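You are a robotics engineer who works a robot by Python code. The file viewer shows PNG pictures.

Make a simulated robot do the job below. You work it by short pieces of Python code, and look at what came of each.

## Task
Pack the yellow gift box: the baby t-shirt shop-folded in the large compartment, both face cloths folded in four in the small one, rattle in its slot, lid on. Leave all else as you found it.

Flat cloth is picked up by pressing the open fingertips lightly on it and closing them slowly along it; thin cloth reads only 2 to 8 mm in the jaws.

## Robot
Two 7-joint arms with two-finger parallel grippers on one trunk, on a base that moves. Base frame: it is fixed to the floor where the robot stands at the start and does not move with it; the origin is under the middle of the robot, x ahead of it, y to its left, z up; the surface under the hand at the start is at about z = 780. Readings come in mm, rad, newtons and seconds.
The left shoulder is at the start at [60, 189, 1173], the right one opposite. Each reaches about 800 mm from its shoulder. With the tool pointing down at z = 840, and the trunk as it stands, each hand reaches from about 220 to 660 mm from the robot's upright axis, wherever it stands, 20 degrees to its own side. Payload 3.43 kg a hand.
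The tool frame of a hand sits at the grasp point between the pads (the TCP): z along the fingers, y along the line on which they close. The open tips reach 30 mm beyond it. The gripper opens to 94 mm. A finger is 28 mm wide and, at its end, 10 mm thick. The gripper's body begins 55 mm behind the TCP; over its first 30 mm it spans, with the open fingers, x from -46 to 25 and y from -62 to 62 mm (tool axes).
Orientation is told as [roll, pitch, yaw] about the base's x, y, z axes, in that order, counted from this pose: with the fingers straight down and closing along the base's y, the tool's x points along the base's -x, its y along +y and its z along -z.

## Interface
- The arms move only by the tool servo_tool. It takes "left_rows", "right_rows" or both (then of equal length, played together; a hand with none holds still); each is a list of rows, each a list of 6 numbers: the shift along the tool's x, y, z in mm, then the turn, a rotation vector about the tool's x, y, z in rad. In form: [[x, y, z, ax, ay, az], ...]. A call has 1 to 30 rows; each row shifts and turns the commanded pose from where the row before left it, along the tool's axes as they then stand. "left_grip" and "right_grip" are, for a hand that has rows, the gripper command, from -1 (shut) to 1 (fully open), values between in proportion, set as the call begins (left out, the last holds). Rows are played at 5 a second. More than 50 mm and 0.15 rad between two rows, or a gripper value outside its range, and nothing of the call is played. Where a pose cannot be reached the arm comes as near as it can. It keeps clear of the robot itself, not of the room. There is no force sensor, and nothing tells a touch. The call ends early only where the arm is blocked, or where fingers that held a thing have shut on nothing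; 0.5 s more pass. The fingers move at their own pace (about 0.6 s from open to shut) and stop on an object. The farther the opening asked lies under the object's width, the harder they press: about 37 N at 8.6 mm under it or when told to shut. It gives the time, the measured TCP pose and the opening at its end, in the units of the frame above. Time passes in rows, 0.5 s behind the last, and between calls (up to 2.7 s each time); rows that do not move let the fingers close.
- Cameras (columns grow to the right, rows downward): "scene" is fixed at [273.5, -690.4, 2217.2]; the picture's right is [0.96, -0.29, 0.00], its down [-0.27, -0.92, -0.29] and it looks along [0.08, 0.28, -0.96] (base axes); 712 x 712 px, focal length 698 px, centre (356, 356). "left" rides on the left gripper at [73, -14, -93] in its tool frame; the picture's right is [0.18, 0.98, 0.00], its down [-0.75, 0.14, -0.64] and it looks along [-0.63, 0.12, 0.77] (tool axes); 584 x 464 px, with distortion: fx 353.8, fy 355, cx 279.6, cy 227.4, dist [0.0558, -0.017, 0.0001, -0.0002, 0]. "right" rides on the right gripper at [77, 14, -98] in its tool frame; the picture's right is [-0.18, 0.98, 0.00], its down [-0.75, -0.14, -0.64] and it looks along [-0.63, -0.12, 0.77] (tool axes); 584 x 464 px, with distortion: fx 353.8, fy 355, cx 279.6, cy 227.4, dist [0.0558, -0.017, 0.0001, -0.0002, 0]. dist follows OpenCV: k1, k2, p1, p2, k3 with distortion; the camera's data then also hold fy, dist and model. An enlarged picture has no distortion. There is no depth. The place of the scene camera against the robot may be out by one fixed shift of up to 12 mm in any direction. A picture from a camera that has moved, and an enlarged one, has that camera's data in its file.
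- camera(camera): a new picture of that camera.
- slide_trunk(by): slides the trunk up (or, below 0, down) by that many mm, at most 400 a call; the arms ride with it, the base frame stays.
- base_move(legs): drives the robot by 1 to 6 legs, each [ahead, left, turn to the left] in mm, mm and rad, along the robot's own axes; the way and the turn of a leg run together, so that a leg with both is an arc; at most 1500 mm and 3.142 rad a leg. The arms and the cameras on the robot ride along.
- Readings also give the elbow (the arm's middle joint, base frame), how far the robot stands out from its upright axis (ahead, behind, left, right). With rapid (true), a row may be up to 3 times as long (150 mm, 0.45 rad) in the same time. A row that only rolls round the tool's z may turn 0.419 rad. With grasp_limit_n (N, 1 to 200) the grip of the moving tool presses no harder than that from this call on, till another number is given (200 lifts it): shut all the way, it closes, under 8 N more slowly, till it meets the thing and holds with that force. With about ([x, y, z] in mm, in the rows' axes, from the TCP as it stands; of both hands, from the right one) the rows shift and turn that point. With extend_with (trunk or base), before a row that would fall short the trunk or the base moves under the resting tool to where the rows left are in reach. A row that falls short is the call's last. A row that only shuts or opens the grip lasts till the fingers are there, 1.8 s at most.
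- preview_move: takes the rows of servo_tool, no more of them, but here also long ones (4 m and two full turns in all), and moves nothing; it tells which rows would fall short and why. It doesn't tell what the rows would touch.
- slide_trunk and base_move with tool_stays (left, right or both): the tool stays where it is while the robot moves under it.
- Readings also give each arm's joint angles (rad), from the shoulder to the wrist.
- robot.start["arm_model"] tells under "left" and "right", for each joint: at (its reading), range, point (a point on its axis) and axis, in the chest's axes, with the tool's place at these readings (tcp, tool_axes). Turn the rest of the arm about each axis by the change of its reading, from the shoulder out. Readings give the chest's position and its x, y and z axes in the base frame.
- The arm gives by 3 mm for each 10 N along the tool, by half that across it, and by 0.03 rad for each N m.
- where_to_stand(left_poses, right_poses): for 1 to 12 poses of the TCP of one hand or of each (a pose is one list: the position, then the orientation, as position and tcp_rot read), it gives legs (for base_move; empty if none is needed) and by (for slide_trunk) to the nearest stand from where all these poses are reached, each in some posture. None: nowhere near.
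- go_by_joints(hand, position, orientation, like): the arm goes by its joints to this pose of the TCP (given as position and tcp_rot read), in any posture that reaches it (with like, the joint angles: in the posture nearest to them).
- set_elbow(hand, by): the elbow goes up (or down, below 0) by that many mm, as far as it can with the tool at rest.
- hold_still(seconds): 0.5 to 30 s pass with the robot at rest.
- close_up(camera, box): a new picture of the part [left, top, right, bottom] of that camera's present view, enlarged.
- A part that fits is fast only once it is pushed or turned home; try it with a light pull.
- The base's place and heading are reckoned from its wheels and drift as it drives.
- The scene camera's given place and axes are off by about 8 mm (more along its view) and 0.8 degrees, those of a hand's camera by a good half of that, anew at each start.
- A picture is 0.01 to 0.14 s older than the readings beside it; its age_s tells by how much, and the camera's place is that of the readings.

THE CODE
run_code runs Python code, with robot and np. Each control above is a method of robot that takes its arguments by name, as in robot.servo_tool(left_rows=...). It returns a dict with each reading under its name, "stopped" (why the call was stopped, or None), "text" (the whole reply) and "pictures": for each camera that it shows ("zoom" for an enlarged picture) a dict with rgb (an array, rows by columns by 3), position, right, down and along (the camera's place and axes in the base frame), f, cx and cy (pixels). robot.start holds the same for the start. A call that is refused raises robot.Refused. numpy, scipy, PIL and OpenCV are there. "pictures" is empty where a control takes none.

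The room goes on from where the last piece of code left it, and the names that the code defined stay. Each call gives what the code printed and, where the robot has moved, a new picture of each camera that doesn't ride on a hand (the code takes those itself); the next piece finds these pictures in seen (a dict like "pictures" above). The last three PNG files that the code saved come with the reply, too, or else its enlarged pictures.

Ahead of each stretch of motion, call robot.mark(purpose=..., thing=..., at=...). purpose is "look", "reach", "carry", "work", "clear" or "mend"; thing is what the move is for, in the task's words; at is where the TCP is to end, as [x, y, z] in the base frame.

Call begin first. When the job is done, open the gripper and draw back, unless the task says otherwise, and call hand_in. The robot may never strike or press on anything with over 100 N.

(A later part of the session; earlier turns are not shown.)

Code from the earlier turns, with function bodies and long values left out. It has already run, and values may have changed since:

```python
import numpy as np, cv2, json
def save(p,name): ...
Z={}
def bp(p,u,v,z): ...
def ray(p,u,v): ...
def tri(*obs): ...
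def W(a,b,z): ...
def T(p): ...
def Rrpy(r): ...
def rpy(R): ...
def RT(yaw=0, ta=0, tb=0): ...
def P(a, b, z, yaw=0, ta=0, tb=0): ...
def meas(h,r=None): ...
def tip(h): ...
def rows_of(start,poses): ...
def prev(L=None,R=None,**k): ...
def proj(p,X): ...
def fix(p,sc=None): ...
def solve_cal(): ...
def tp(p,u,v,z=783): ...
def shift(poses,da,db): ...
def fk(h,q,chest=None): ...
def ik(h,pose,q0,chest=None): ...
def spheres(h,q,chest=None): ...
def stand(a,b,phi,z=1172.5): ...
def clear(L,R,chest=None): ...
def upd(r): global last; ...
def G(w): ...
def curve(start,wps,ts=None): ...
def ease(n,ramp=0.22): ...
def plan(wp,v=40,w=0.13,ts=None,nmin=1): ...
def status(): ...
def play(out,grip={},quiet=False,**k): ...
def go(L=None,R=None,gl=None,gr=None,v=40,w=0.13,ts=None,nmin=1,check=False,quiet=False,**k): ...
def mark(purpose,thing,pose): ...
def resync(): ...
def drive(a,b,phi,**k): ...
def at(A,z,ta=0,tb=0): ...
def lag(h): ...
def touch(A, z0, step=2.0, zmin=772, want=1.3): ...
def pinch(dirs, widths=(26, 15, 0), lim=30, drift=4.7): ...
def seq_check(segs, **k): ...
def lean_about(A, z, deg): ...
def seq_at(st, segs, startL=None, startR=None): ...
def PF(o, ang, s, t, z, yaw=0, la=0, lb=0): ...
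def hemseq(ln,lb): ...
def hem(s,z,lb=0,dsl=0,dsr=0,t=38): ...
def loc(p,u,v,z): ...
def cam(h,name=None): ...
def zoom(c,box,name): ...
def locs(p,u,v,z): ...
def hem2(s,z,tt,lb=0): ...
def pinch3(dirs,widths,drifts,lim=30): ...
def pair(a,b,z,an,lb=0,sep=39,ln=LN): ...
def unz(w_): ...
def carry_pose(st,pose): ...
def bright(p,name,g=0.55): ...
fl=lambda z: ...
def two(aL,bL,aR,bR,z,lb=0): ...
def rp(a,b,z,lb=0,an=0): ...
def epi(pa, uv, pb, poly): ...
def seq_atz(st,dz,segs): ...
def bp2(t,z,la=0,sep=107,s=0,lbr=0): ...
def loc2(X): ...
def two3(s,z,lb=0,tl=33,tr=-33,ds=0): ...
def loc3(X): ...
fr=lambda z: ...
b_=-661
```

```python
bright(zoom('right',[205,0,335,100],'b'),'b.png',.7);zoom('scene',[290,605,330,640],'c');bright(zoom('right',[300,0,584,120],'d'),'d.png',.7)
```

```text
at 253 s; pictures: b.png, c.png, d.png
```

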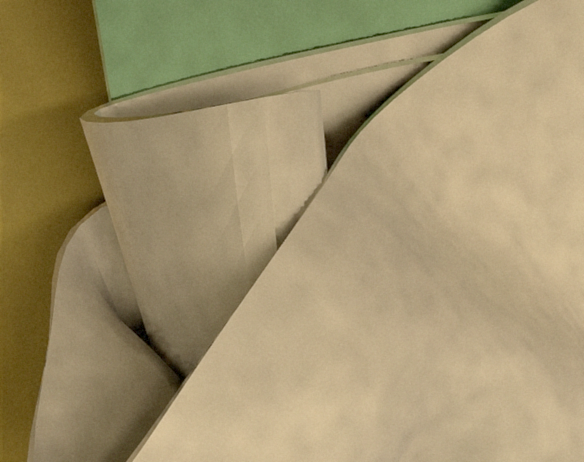

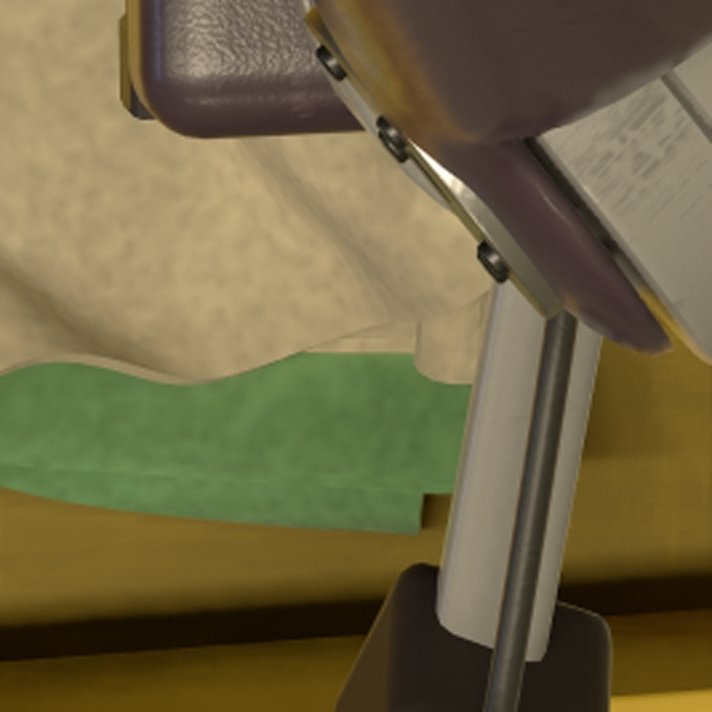

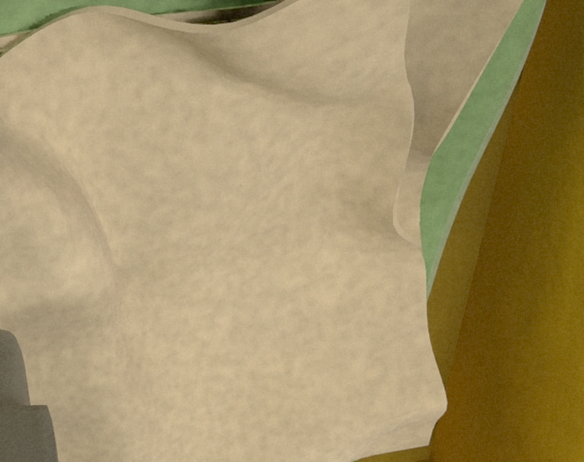

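```python
mark('clear','beige face cloth',rp(350,b_,900))
go(R=[rp(366,b_,814,3)],gr=36,nmin=2,check=True)
bright(cam('right'),'a.png',.6)
go(R=[rp(366,b_,850,2),rp(352,b_-8,895,0)],v=24,check=True)
bright(cam('right'),'right.png',.6);zoom('scene',[225,500,405,680],'b')
```

```text
left: tip [333.2 104.7 930.9] err [-0.  -0.3  0.1] rot 0.0 w 44.5 | right: tip [ 366.7 -660.4  814.8] err [0.7 0.8 0.8] rot 0.3 w 36.3 |  t 253.7
left: tip [333.  104.7 931. ] err [-0.2 -0.4  0.2] rot 0.0 w 44.5 | right: tip [ 351.5 -668.2  896.1] err [-0.6  0.8  1.1] rot 0.1 w 36.3 |  t 255.1
at 255 s; pictures: scene, a.png, right.png, b.png
```

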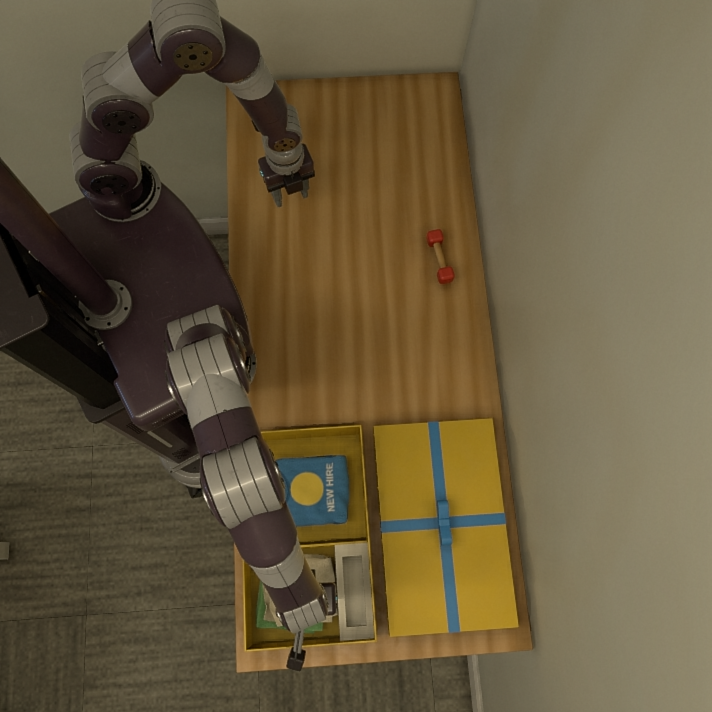

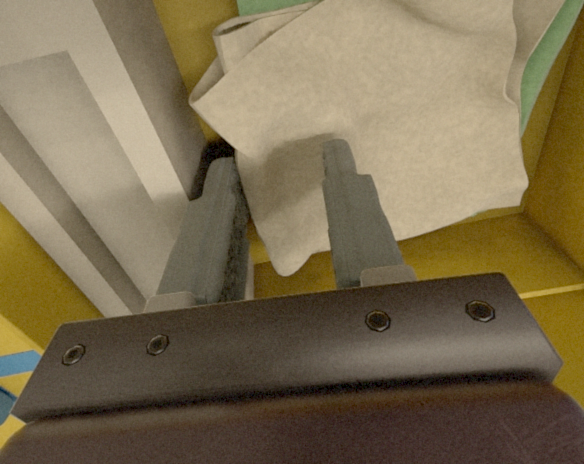

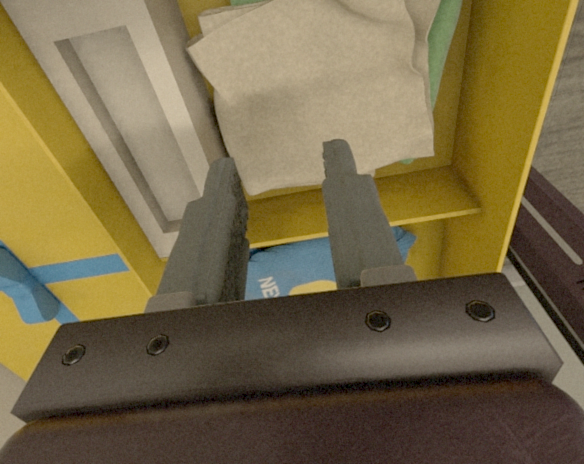

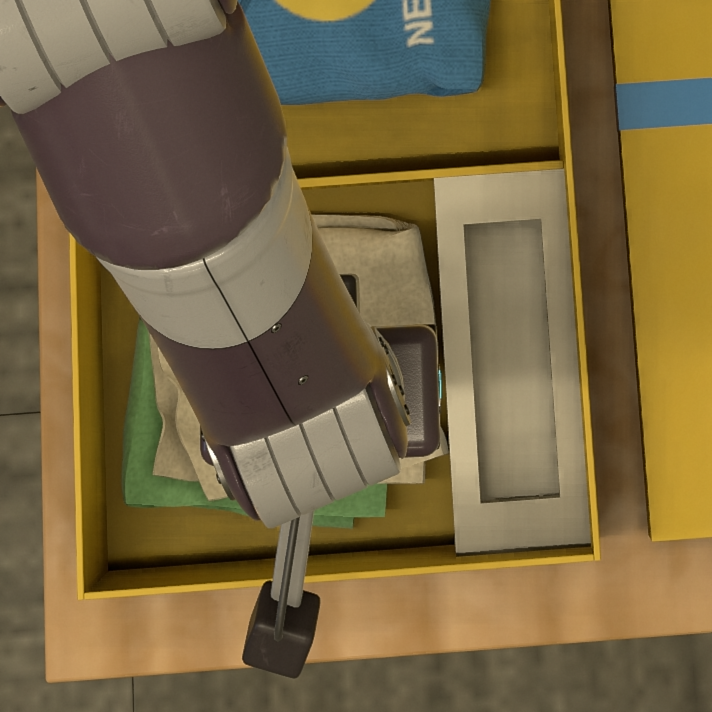

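```python
for uv,z in [((375,174),795),((434,155),800),((246,195),803),((187,47),808),((201,15),800),((216,110),803)]: print('R',uv,tp(Z['right'],*uv,z))
bright(zoom('right',[230,110,470,230],'a'),'a.png',.6);bright(zoom('right',[170,0,470,130],'c'),'c.png',.6)
```

```text
R (375, 174) [ 295. -595.  795.]
R (434, 155) [ 255.6 -606.1  800. ]
R (246, 195) [ 392.5 -599.5  803. ]
R (187, 47) [ 399.1 -704.5  808. ]
R (201, 15) [ 388.3 -716.4  800. ]
R (216, 110) [ 395.3 -666.1  803. ]
at 255 s; pictures: a.png, c.png
```

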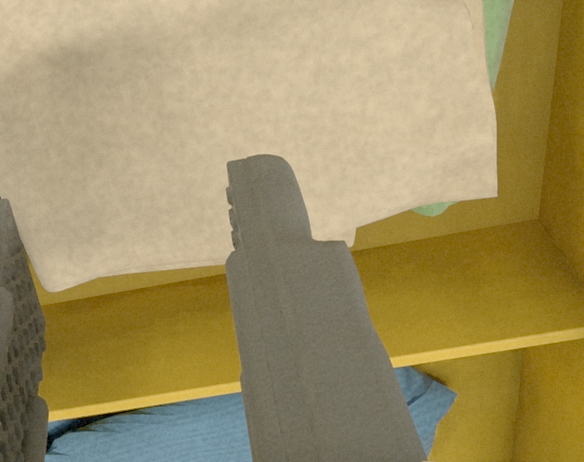

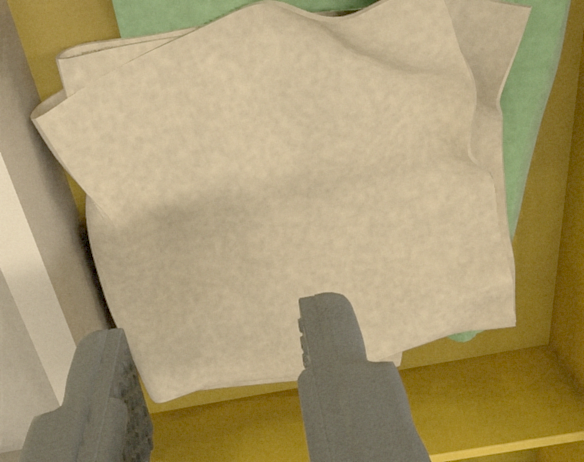

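```python
def rq(a,b,z,lb=0,yaw=0): return PF((a,b),0,0,0,z,yaw,0,lb)
mark('mend','beige face cloth',rq(384,-674,790,-6))
go(R=[rq(380,-674,870,-6)],v=24,w=.145,check=True)
bright(cam('right'),'right.png',.6);zoom('scene',[225,500,405,680],'b')
```

```text
left: tip [333.  104.7 931. ] err [-0.2 -0.4  0.2] rot 0.0 w 44.5 | right: tip [ 379.6 -672.5  871.6] err [-0.3  1.5  1.6] rot 0.2 w 36.3 |  t 258.1
at 258 s; pictures: scene, right.png, b.png
```

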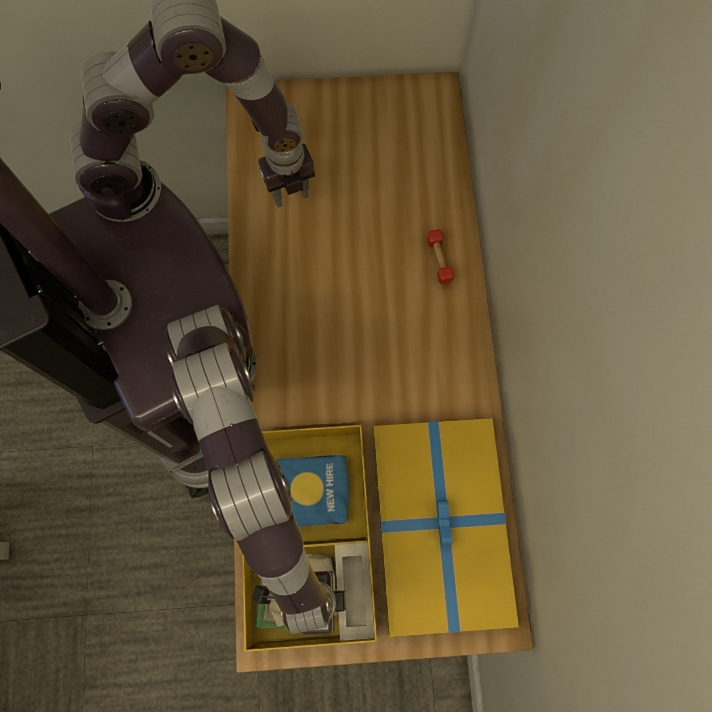

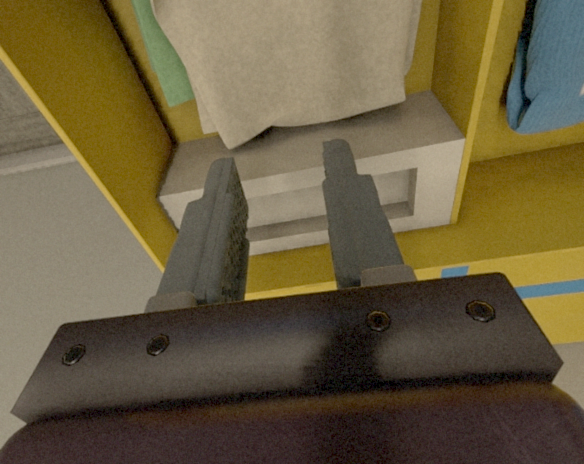

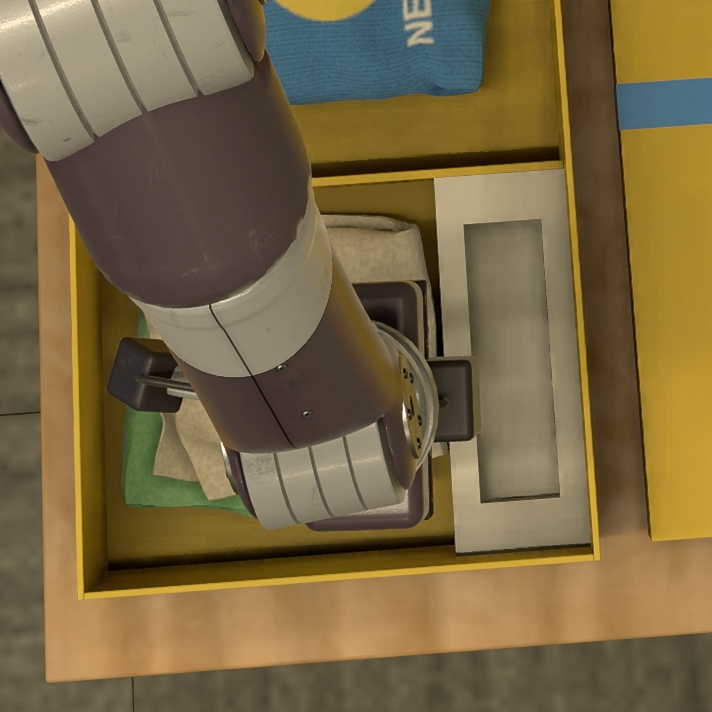

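```python
Z['r11']=Z['right']
for uv,z in [((160,194),837),((465,138),837),((177,143),784),((432,91),784),((403,100),797),((330,119),797),((270,127),797),((228,148),803),((203,133),792),((170,106),790)]: print('R',uv,tp(Z['right'],*uv,z))
X,e=tri((Z['r11'],465,138),(Z['r10'],195,165));print('block corner',T(X),e)
X,e=tri((Z['r11'],416,168),(Z['r10'],172,143));print('slot near-left',T(X),e)
X,e=tri((Z['r11'],413,215),(Z['r10'],136,149));print('slot far-left',T(X),e)
```

```text
R (160, 194) [ 404.8 -747.4  837. ]
R (465, 138) [ 401.6 -585.3  837. ]
R (177, 143) [ 405.6 -747.8  784. ]
R (432, 91) [ 402.4 -584.8  784. ]
R (403, 100) [ 397.3 -605.1  797. ]
R (330, 119) [ 400.6 -647.1  797. ]
R (270, 127) [ 398.6 -683.2  797. ]
R (228, 148) [ 404.1 -710.8  803. ]
R (203, 133) [ 397.4 -725.8  792. ]
R (170, 106) [ 377.9 -739.5  790. ]
block corner [ 392.5 -588.7  851.4] [3.3084571790559734, 3.3084571790557966]
slot near-left [ 405.4 -610.3  850.3] [1.6203555698305914, 1.6203555698304732]
slot far-left [ 439.6 -608.9  848.2] [1.0780153153568472, 1.0780153153572087]
at 258 s; pictures: none, as the robot has not moved
```

```python
fr=lambda z:rq(386,-670,z,-6)
go(R=[fr(820),fr(795)],v=14,check=True)
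zz=touch({'right':fr},795,step=3,want=2,zmin=783)
bright(cam('right'),'a.png',.6)
```

```text
left: tip [333.1 104.8 931. ] err [-0.2 -0.2  0.2] rot 0.0 w 44.5 | right: tip [ 386.2 -669.5  796.4] err [0.4 0.5 1.5] rot 0.4 w 35.9 |  t 259.7
{'right': (792, np.float64(793.8), 1.8)}
{'right': (789, np.float64(792.2), 3.3)}
{'right': (786, np.float64(792.0), 6.1)}
at 261 s; pictures: scene, right.png, a.png
```

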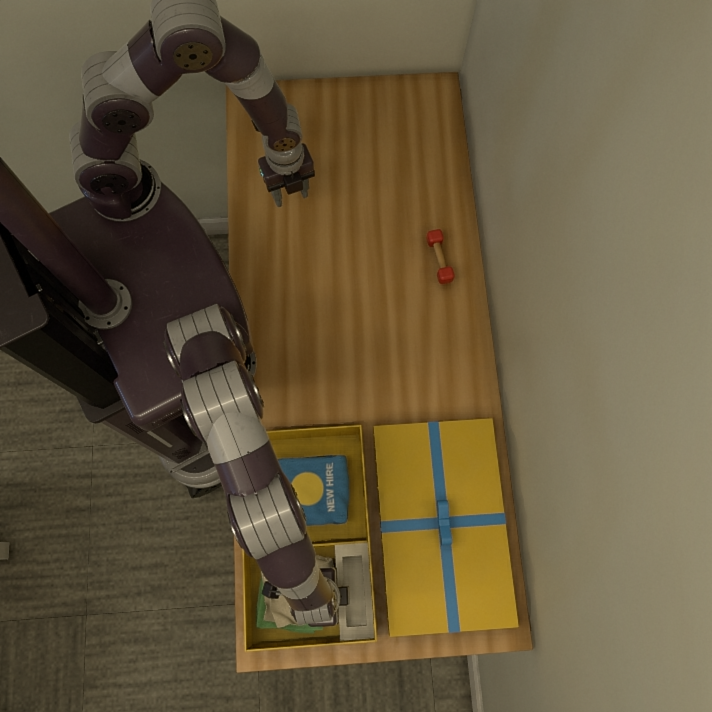

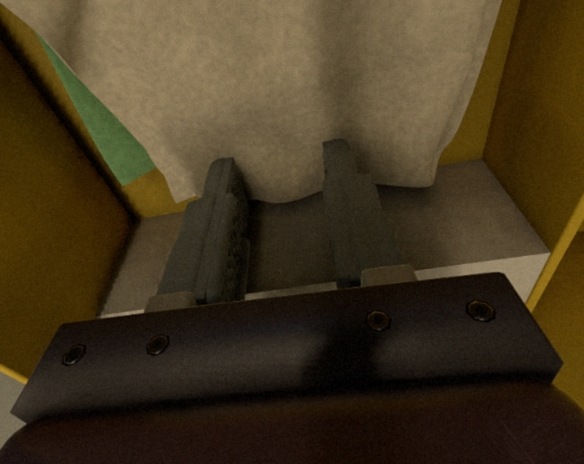

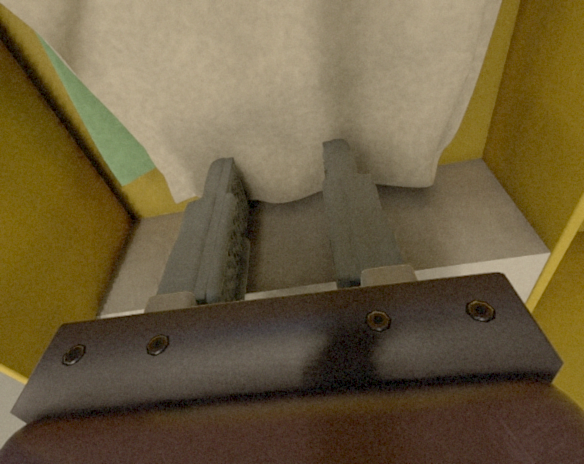

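```python
play({'right':[fr(787.5)]},quiet=True)
pinch({'right':(0,1)},widths=(24,0),drift=0,lim=35)
bright(cam('right'),'a.png',.6)
go(R=[rq(380,-668,835,-6)],v=12)
bright(cam('right'),'right.png',.6);zoom('scene',[225,500,405,680],'b')
```

```text
left: tip [333.1 105.2 930.8] err [-0.1  0.2  0. ] rot 0.0 w 44.5 | right: tip [ 386.  -669.8  791.8] err [0.  0.3 4.3] rot 0.2 w 24.2 |  t 262.6
left: tip [333.1 105.2 930.8] err [-0.1  0.2  0. ] rot 0.0 w 44.5 | right: tip [ 386.1 -669.9  792.1] err [0.1 0.2 4.6] rot 0.2 w 8.2 |  t 268.0
left: tip [333.1 104.6 931. ] err [-0.1 -0.4  0.2] rot 0.0 w 44.5 | right: tip [ 380.5 -666.8  835.3] err [0.5 1.2 0.3] rot 0.1 w 2.3 |  t 269.6
at 270 s; pictures: scene, a.png, right.png, b.png
```

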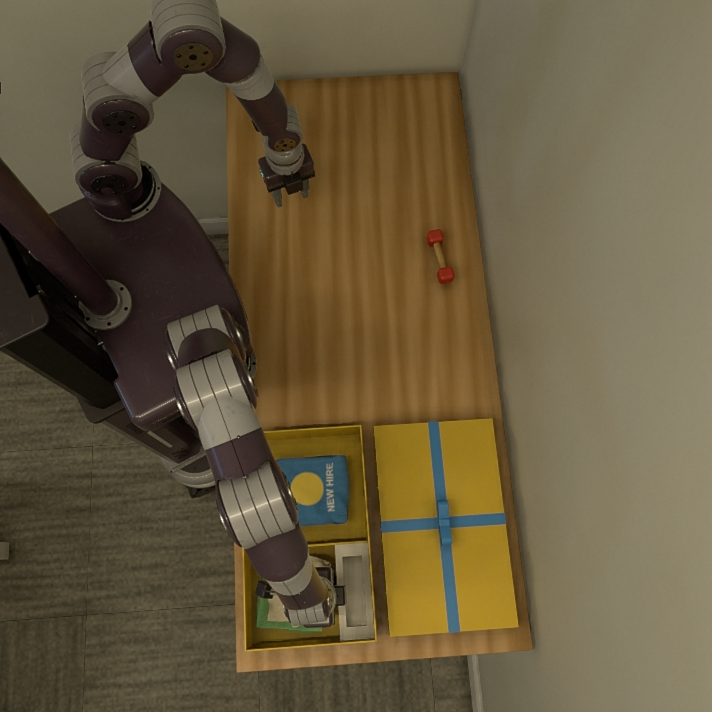

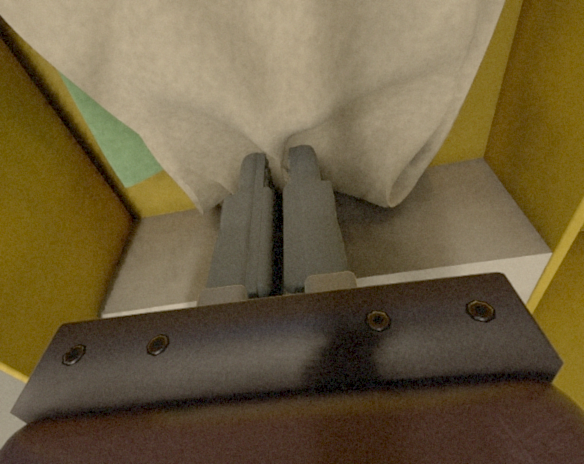

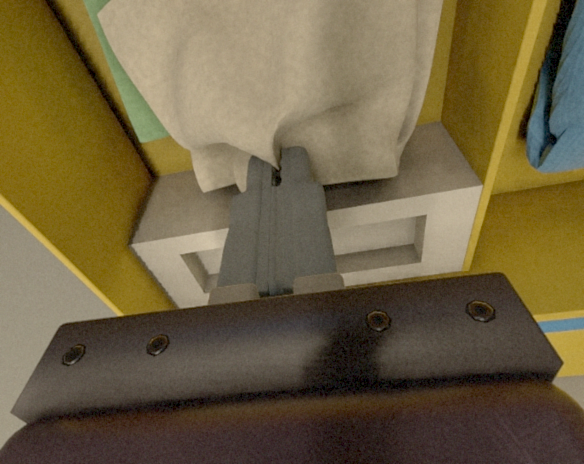

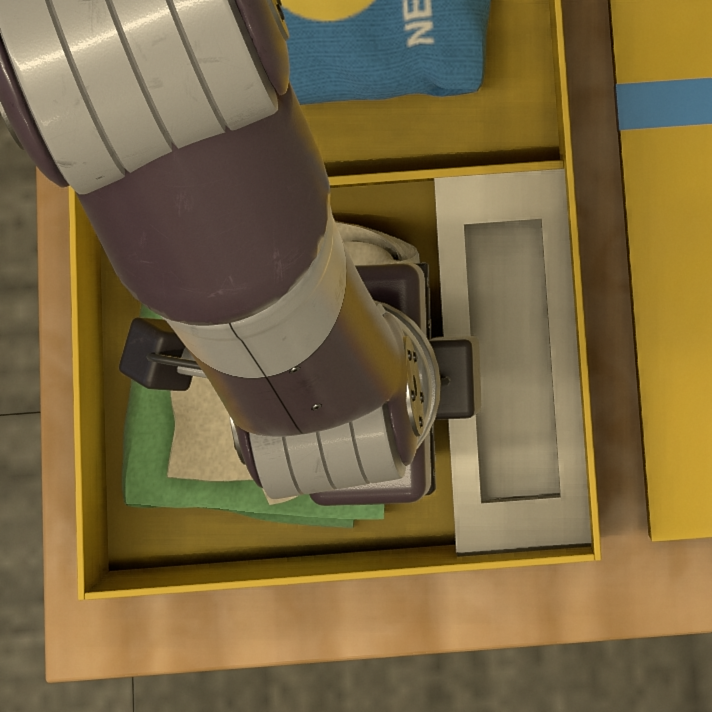

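```python
go(R=[rq(352,-668,900,-3),rq(325,-675,955,0,-20),rq(305,-690,955,0,-90)],v=18,w=.11,check=True)
bright(cam('right'),'right.png',.6);zoom('scene',[225,500,405,680],'b')
```

```text
left: tip [332.9 104.6 930.9] err [-0.3 -0.4  0.1] rot 0.0 w 44.5 | right: tip [ 305.6 -689.1  955.6] err [0.6 0.9 0.6] rot 0.3 w 2.3 |  t 275.3
at 276 s; pictures: scene, right.png, b.png
```

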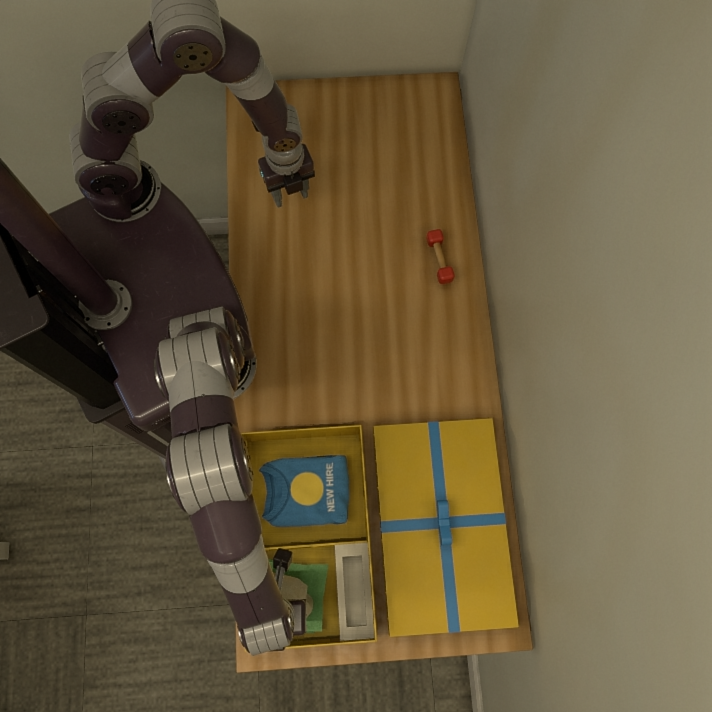

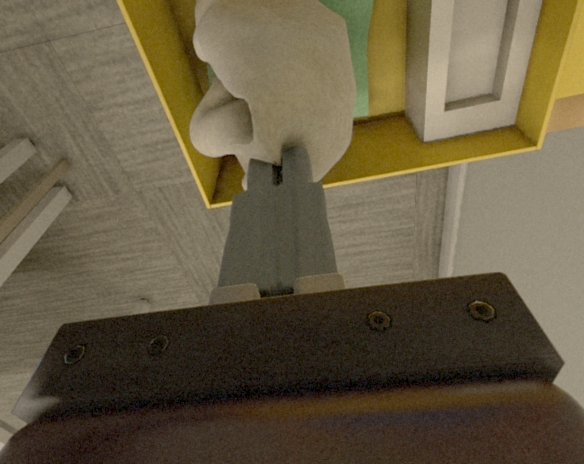

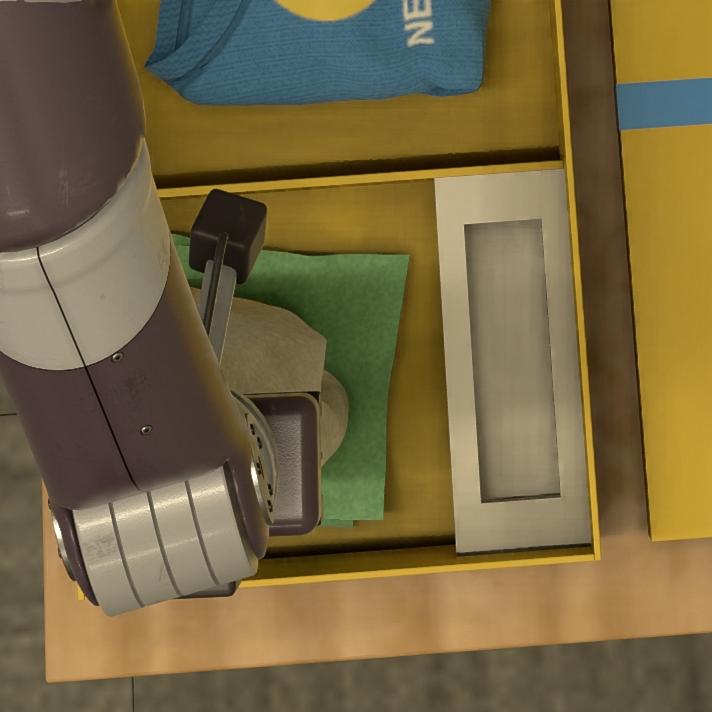

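```python
def rr(b,z,la=0,a=305): return PF((a,b),0,0,0,z,-90,la)
go(R=[rr(-716,945),rr(-712,928),rr(-676,915,-4),rr(-646,886,-7),rr(-625,850,-8),rr(-614,814,-8)],v=14,check=True)
bright(cam('right'),'right.png',.6);zoom('scene',[225,500,405,680],'b')
```

```text
left: tip [333.1 104.7 930.9] err [-0.1 -0.3  0.1] rot 0.0 w 44.5 | right: tip [ 305.2 -613.   815. ] err [0.2 1.  1. ] rot 0.3 w 2.3 |  t 279.7
at 280 s; pictures: scene, right.png, b.png
```

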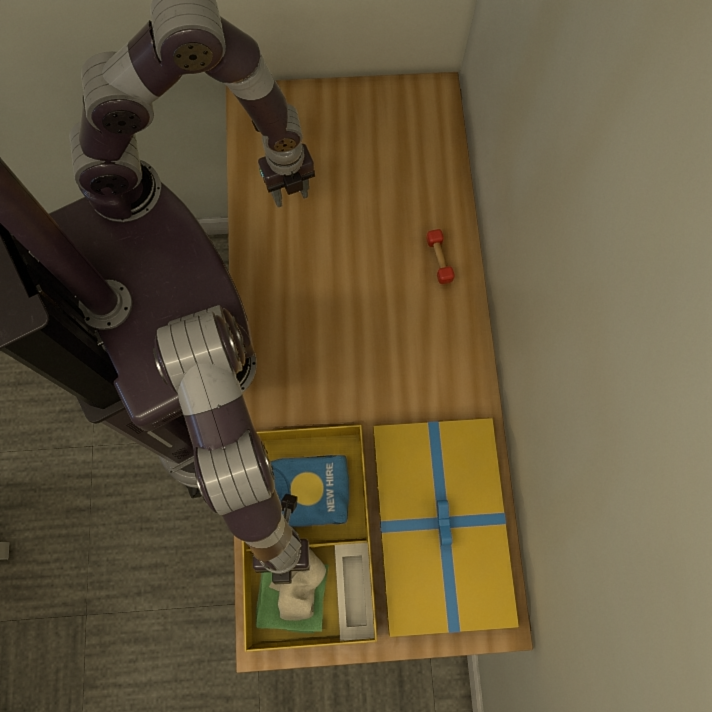

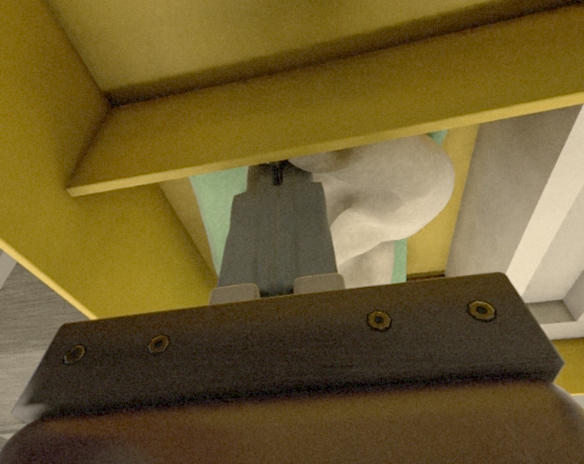

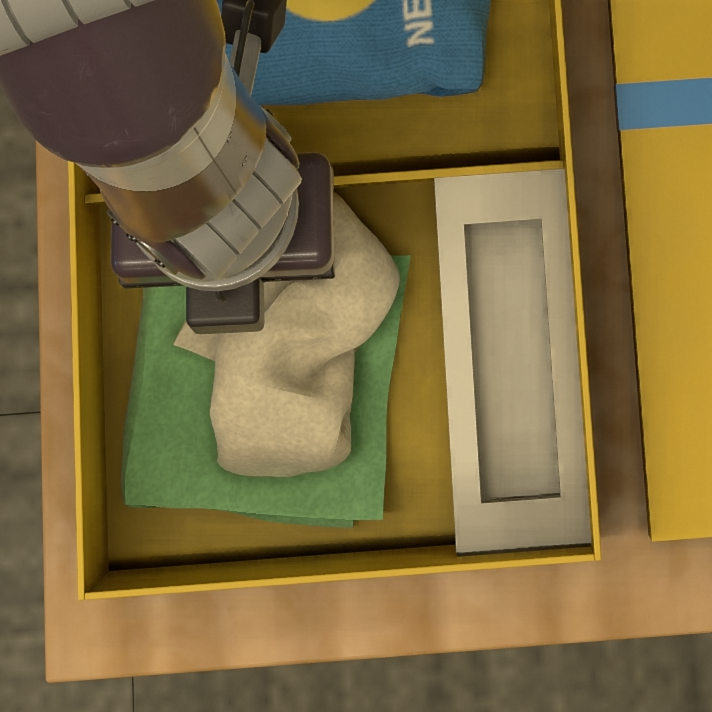

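```python
mark('mend','beige face cloth',P(480,-150,900,-90))
go(R=[rr(-630,880),rr(-660,980,0,320),PF((380,-620),0,0,0,1110,-75)],v=30,check=True)
bright(cam('right'),'right.png',.6);zoom('scene',[225,480,425,680],'b')
```

```text
Traceback (most recent call last):
  File "code123", line 3, in <module>
    go(R=[rr(-630,880),rr(-660,980,0,320),PF((380,-620),0,0,0,1110,-75)],v=30,check=True)
    ~~^^^^^^^^^^^^^^^^^^^^^^^^^^^^^^^^^^^^^^^^^^^^^^^^^^^^^^^^^^^^^^^^^^^^^^^^^^^^^^^^^^^
  File "code9", line 61, in go
    if 'every row is in reach' not in t: raise RuntimeError(t)
                                         ^^^^^^^^^^^^^^^^^^^^^
RuntimeError: right hand would fall short: row 16 (row 16: joint 6 at its end (1 is at the shoulder); short by 11.0 mm and 0.017 rad; the last pose is in reach with the trunk moved by 50.0 mm; with extend_with the robot looks for a place from which the rows are in reach)
at 280 s; pictures: scene
```

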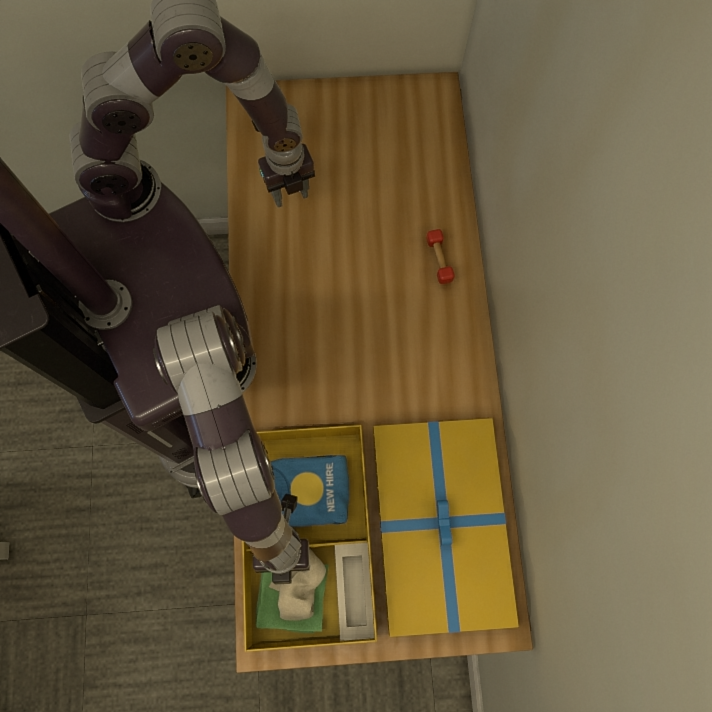

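```python
go(R=[rr(-630,880),rr(-655,980,-3,320),PF((370,-610),0,0,0,1120,-80,-12,-6)],v=30,check=True)
bright(cam('right'),'right.png',.6);zoom('scene',[225,480,425,680],'b')
```

```text
left: tip [333.2 104.6 930.9] err [-0.  -0.4  0.1] rot 0.0 w 44.5 | right: tip [ 370.8 -608.7 1120.8] err [0.9 1.2 0.8] rot 0.5 w 2.3 |  t 283.3
at 284 s; pictures: scene, right.png, b.png
```

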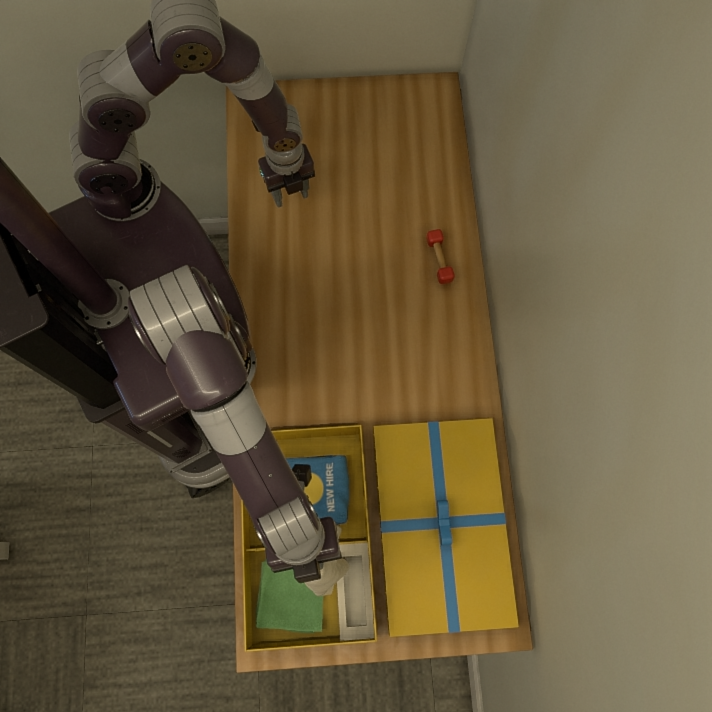

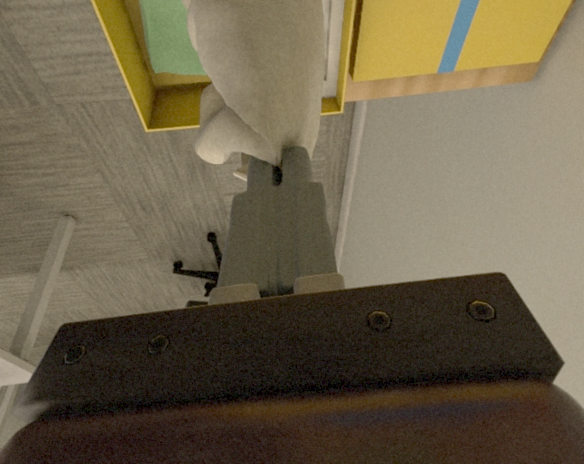

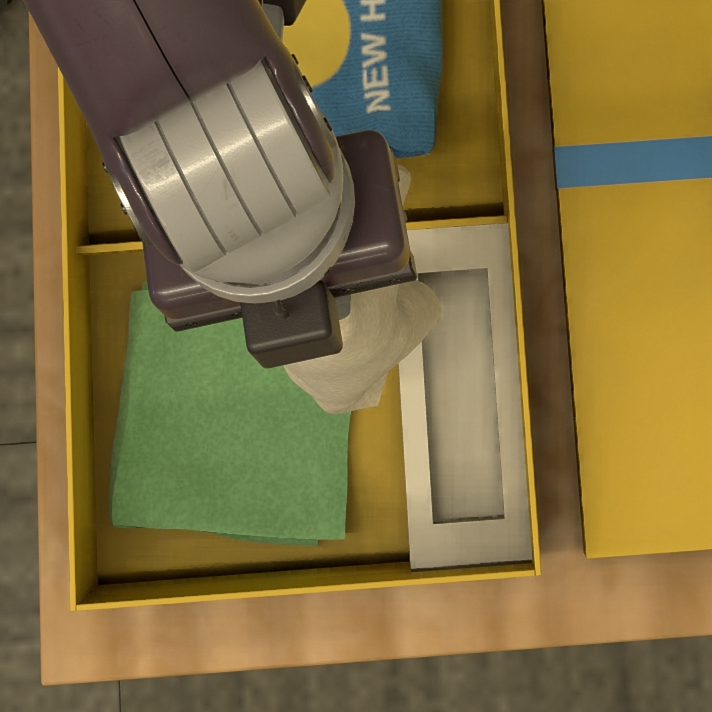

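```python
go(R=[PF((470,-400),0,0,0,1122,-55,-4,-12),PF((500,-200),0,0,0,1090,-30,2,-12)],v=32,check=True)
bright(cam('right'),'right.png',.6);zoom('scene',[310,250,450,390],'b')
```

```text
left: tip [333.4 105.6 930.5] err [ 0.2  0.6 -0.3] rot 0.0 w 44.5 | right: tip [ 500.6 -199.3 1089.8] err [ 0.7  0.8 -0.1] rot 0.4 w 2.3 |  t 290.9
at 292 s; pictures: scene, right.png, b.png
```

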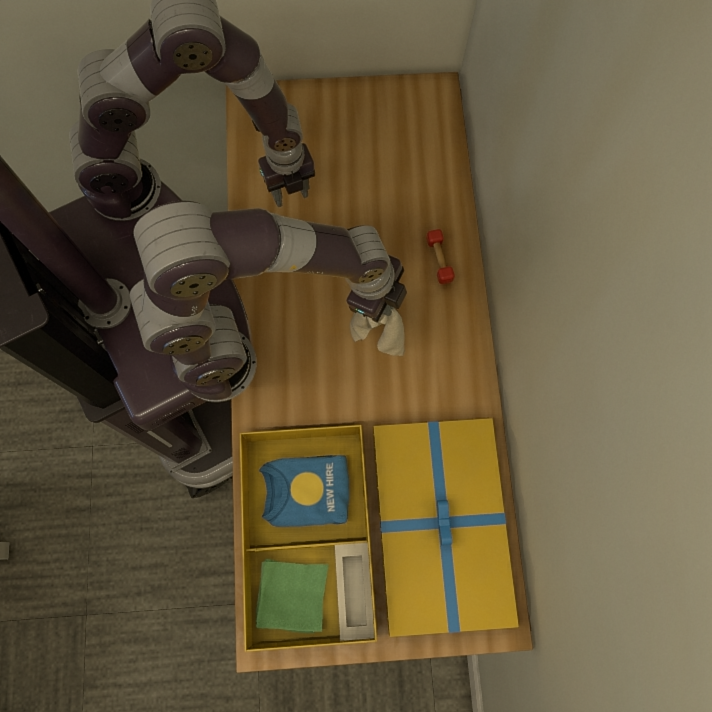

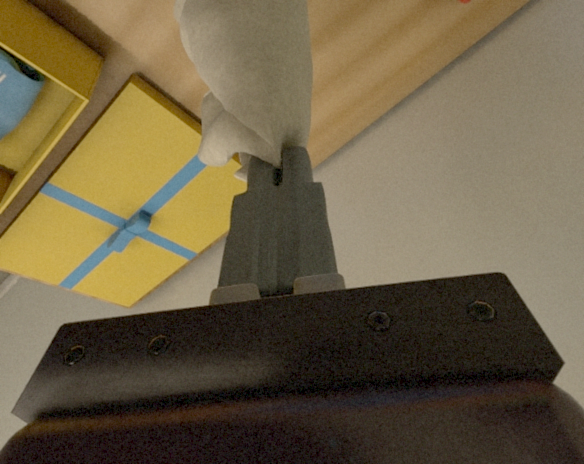

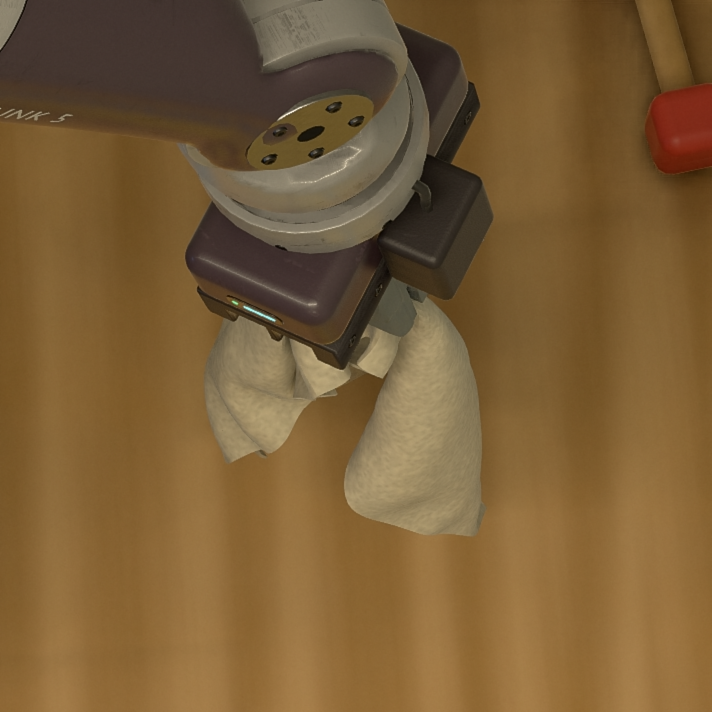

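```python
go(R=[P(500,-240,975,-25),P(500,-225,930,-22),P(500,-150,885,-20),P(500,-70,830,-20),P(500,-20,800,-20)],v=24,check=True)
go(R=[P(500,-15,802,-20)],gr=34,nmin=2)
go(R=[P(500,-10,850,-20),P(490,-30,915,-10)],v=30)
bright(cam('right'),'right.png',.7);zoom('scene',[290,220,460,390],'b')
```

```text
left: tip [333.3 106.1 930.4] err [ 0.1  1.  -0.4] rot 0.0 w 44.5 | right: tip [500.6 -19.8 800.2] err [0.6 0.3 0.2] rot 0.2 w 2.3 |  t 298.1
left: tip [333.2 106.3 930.4] err [ 0.   1.2 -0.4] rot 0.0 w 44.5 | right: tip [500.3 -14.2 801.9] err [ 0.4  1.  -0.1] rot 0.3 w 34.3 |  t 298.7
left: tip [333.4 106.1 930.4] err [ 0.2  1.1 -0.4] rot 0.0 w 44.5 | right: tip [491.  -30.3 915. ] err [ 1.1 -0.3  0. ] rot 0.2 w 34.3 |  t 300.4
at 300 s; pictures: scene, right.png, b.png
```

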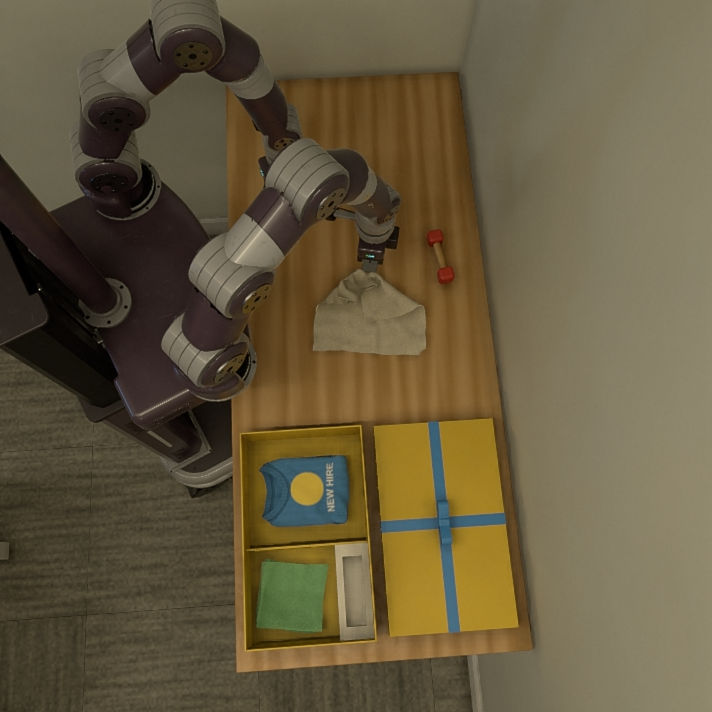

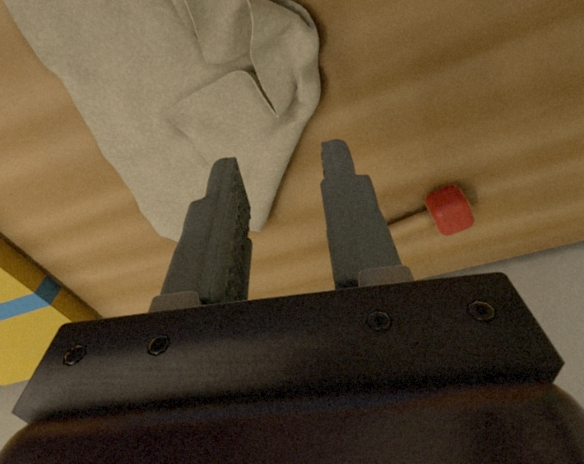

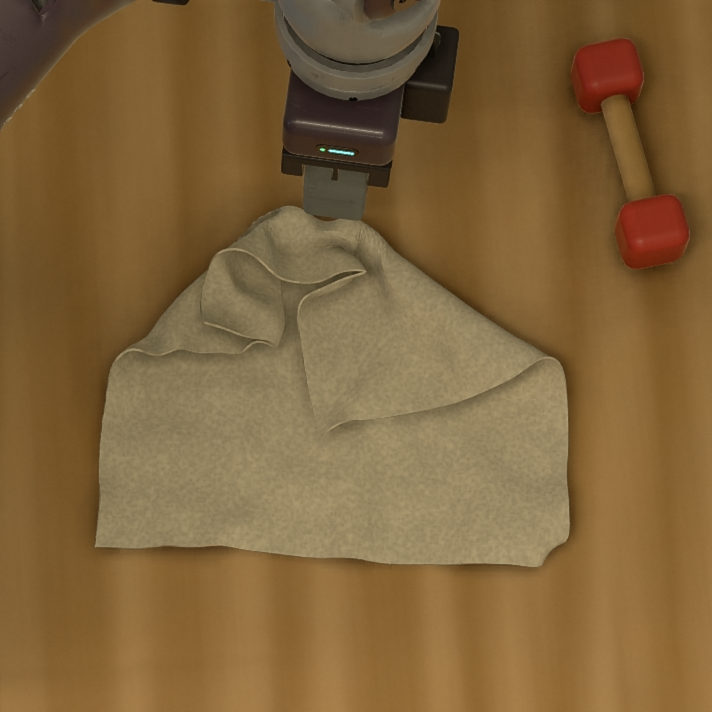

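```python
OFF=np.array([3,8.])
cN=tp(Z['b'],96,547,782)[:2]+OFF;cF1=tp(Z['b'],541,566,783)[:2]+OFF;cF2=tp(Z['b'],570,538,785)[:2]+OFF;print(cN,cF1,cF2)
o2=(475,-45);an2=-18
LA=(cN[0]+21,cN[1]+21,-3);RA=(cF2[0]-26,cF1[1]+23,-3)
segs=[([at(LA,830),at(LA,783)],[at(RA,830),at(RA,785)]),
([P(LA[0],LA[1]+20,880,-5),bp2(-50,1040,0,102)[0]],[P(RA[0],RA[1]+15,880,-5),bp2(-50,1040,0,102,lbr=-6)[1]]),
unz([bp2(-72,1022,0,102,lbr=-5),bp2(2,982,0,102),bp2(104,897,0,102),bp2(52,846,5,102),bp2(0,795,10,102)])]
seq_check(segs)
zoom('scene',[400,325,440,365],'c')
```

```text
[ 370.3 -175.7] [ 597. -200.] [ 613.  -186.6]
26 every row is in reach
[53, 44, 40, 40, 43, 34, 25, 25, 31, 29, 35, 38, 36, 35, 35, 36, 38, 42, 45, 45, 46, 47, 47, 46, 46, 46]
at 300 s; pictures: scene, c.png
```

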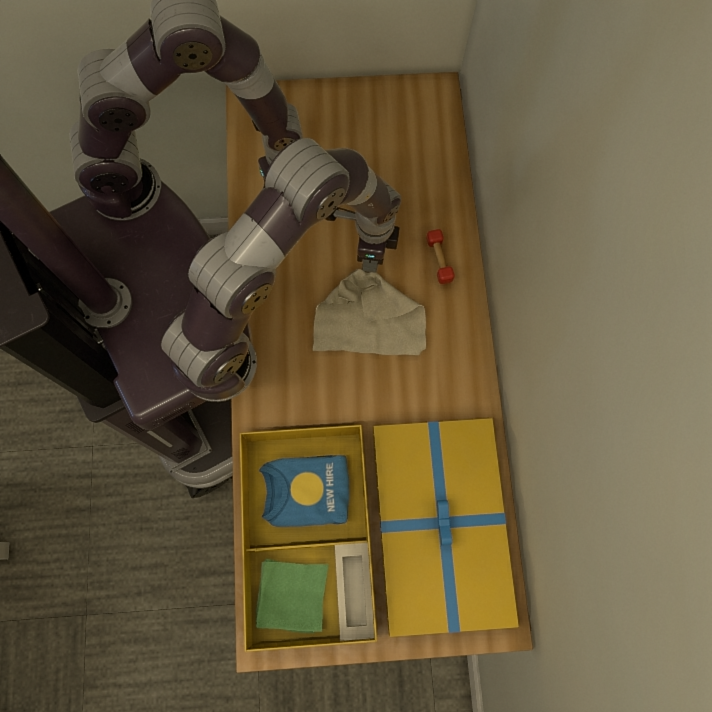

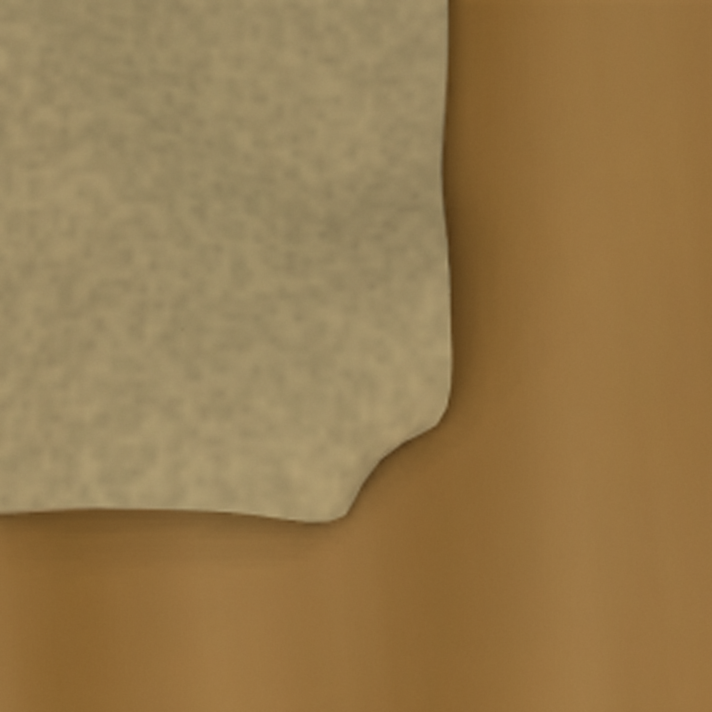

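```python
LA=(cN[0]+22,cN[1]+19,-5);RA=(cF2[0]-32,cF1[1]+24,-6)
mark('reach','beige face cloth',at(LA,783))
go([P(370,-20,900,-35),at(LA,822)],[P(560,-130,880,-8),at(RA,822)],gl=30,gr=30,v=30,check=True)
bright(cam('left'),'left.png',.9);bright(cam('right'),'right.png',.7)
```

```text
left: tip [ 392.2 -156.   821.8] err [-0.1  0.6 -0.2] rot 0.2 w 30.4 | right: tip [ 582.  -175.9  821.7] err [ 1.1  0.  -0.3] rot 0.3 w 30.4 |  t 304.2
at 304 s; pictures: scene, left.png, right.png
```

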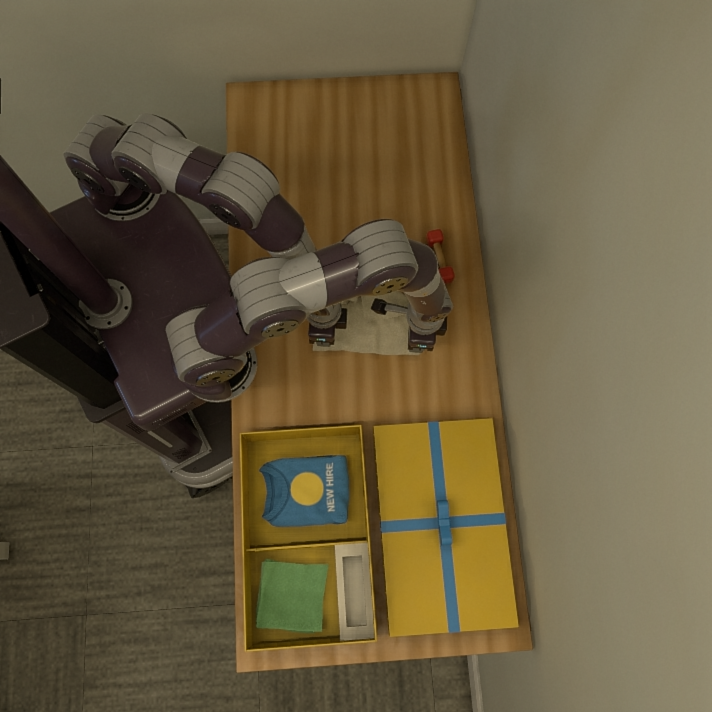

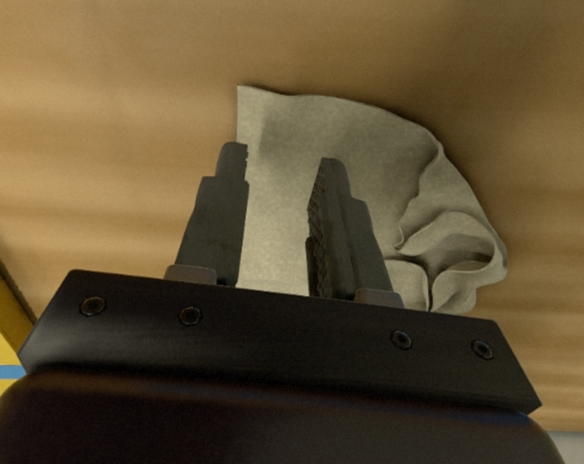

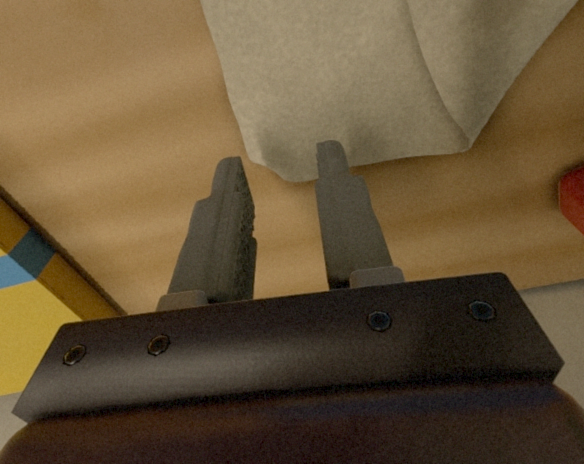

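```python
cl=tp(Z['left'],237,85,783);cl2=tp(Z['left'],237,135,783);cr=tp(Z['right'],300,181,786);cr2=tp(Z['right'],236,115,785);print(cl,cl2,cr,cr2)
LA=(cl[0]+22,cl2[1]+21,-5);RA=(cr[0]-31,cr2[1]+22,-6);print(LA,RA)
fl=lambda z:PF(LA[:2],LA[2],0,0,z); fr=lambda z:PF(RA[:2],RA[2],0,0,z,0,-0.7)
go([fl(784)],[fr(785.5)],v=14,check=True)
zz=touch({'left':fl,'right':fr},{'left':784,'right':785.5},step=3.2,want=2.6,zmin=775)
pinch({'left':(0.09,1),'right':(0.1,1)},widths=(19,0),drift=5,lim=35)
bright(cam('left'),'left.png',.9);bright(cam('right'),'right.png',.7)
```

```text
[ 372.9 -176.1  783. ] [ 396.4 -175.8  783. ] [ 609.  -175.4  786. ] [ 565.1 -195.4  785. ]
(np.float64(394.9139387592382), np.float64(-154.83952186106023), -5) (np.float64(578.0350981837482), np.float64(-173.41768790686342), -6)
left: tip [ 394.6 -153.3  782.8] err [-0.2  1.5 -1.2] rot 0.3 w 30.4 | right: tip [ 578.8 -172.9  786.1] err [0.7 0.6 0.6] rot 0.3 w 30.4 |  t 305.2
{'left': (780.8, np.float64(780.7), -0.1), 'right': (782.3, np.float64(783.3), 1.0)}
{'left': (777.5999999999999, np.float64(780.4), 2.8), 'right': (779.0999999999999, np.float64(783.0), 3.9)}
left: tip [ 395.7 -151.1  780.4] err [ 0.2 -1.1  2.8] rot 0.4 w 17.2 | right: tip [ 579.2 -169.   782.8] err [ 0.5 -0.6  3.7] rot 0.4 w 17.2 |  t 307.1
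left: tip [ 396.4 -145.5  780.7] err [ 0.4 -0.5  3.1] rot 0.5 w 2.3 | right: tip [ 579.7 -164.   782.8] err [ 0.6 -0.7  3.7] rot 0.2 w 2.3 |  t 308.1
at 308 s; pictures: scene, left.png, right.png
```

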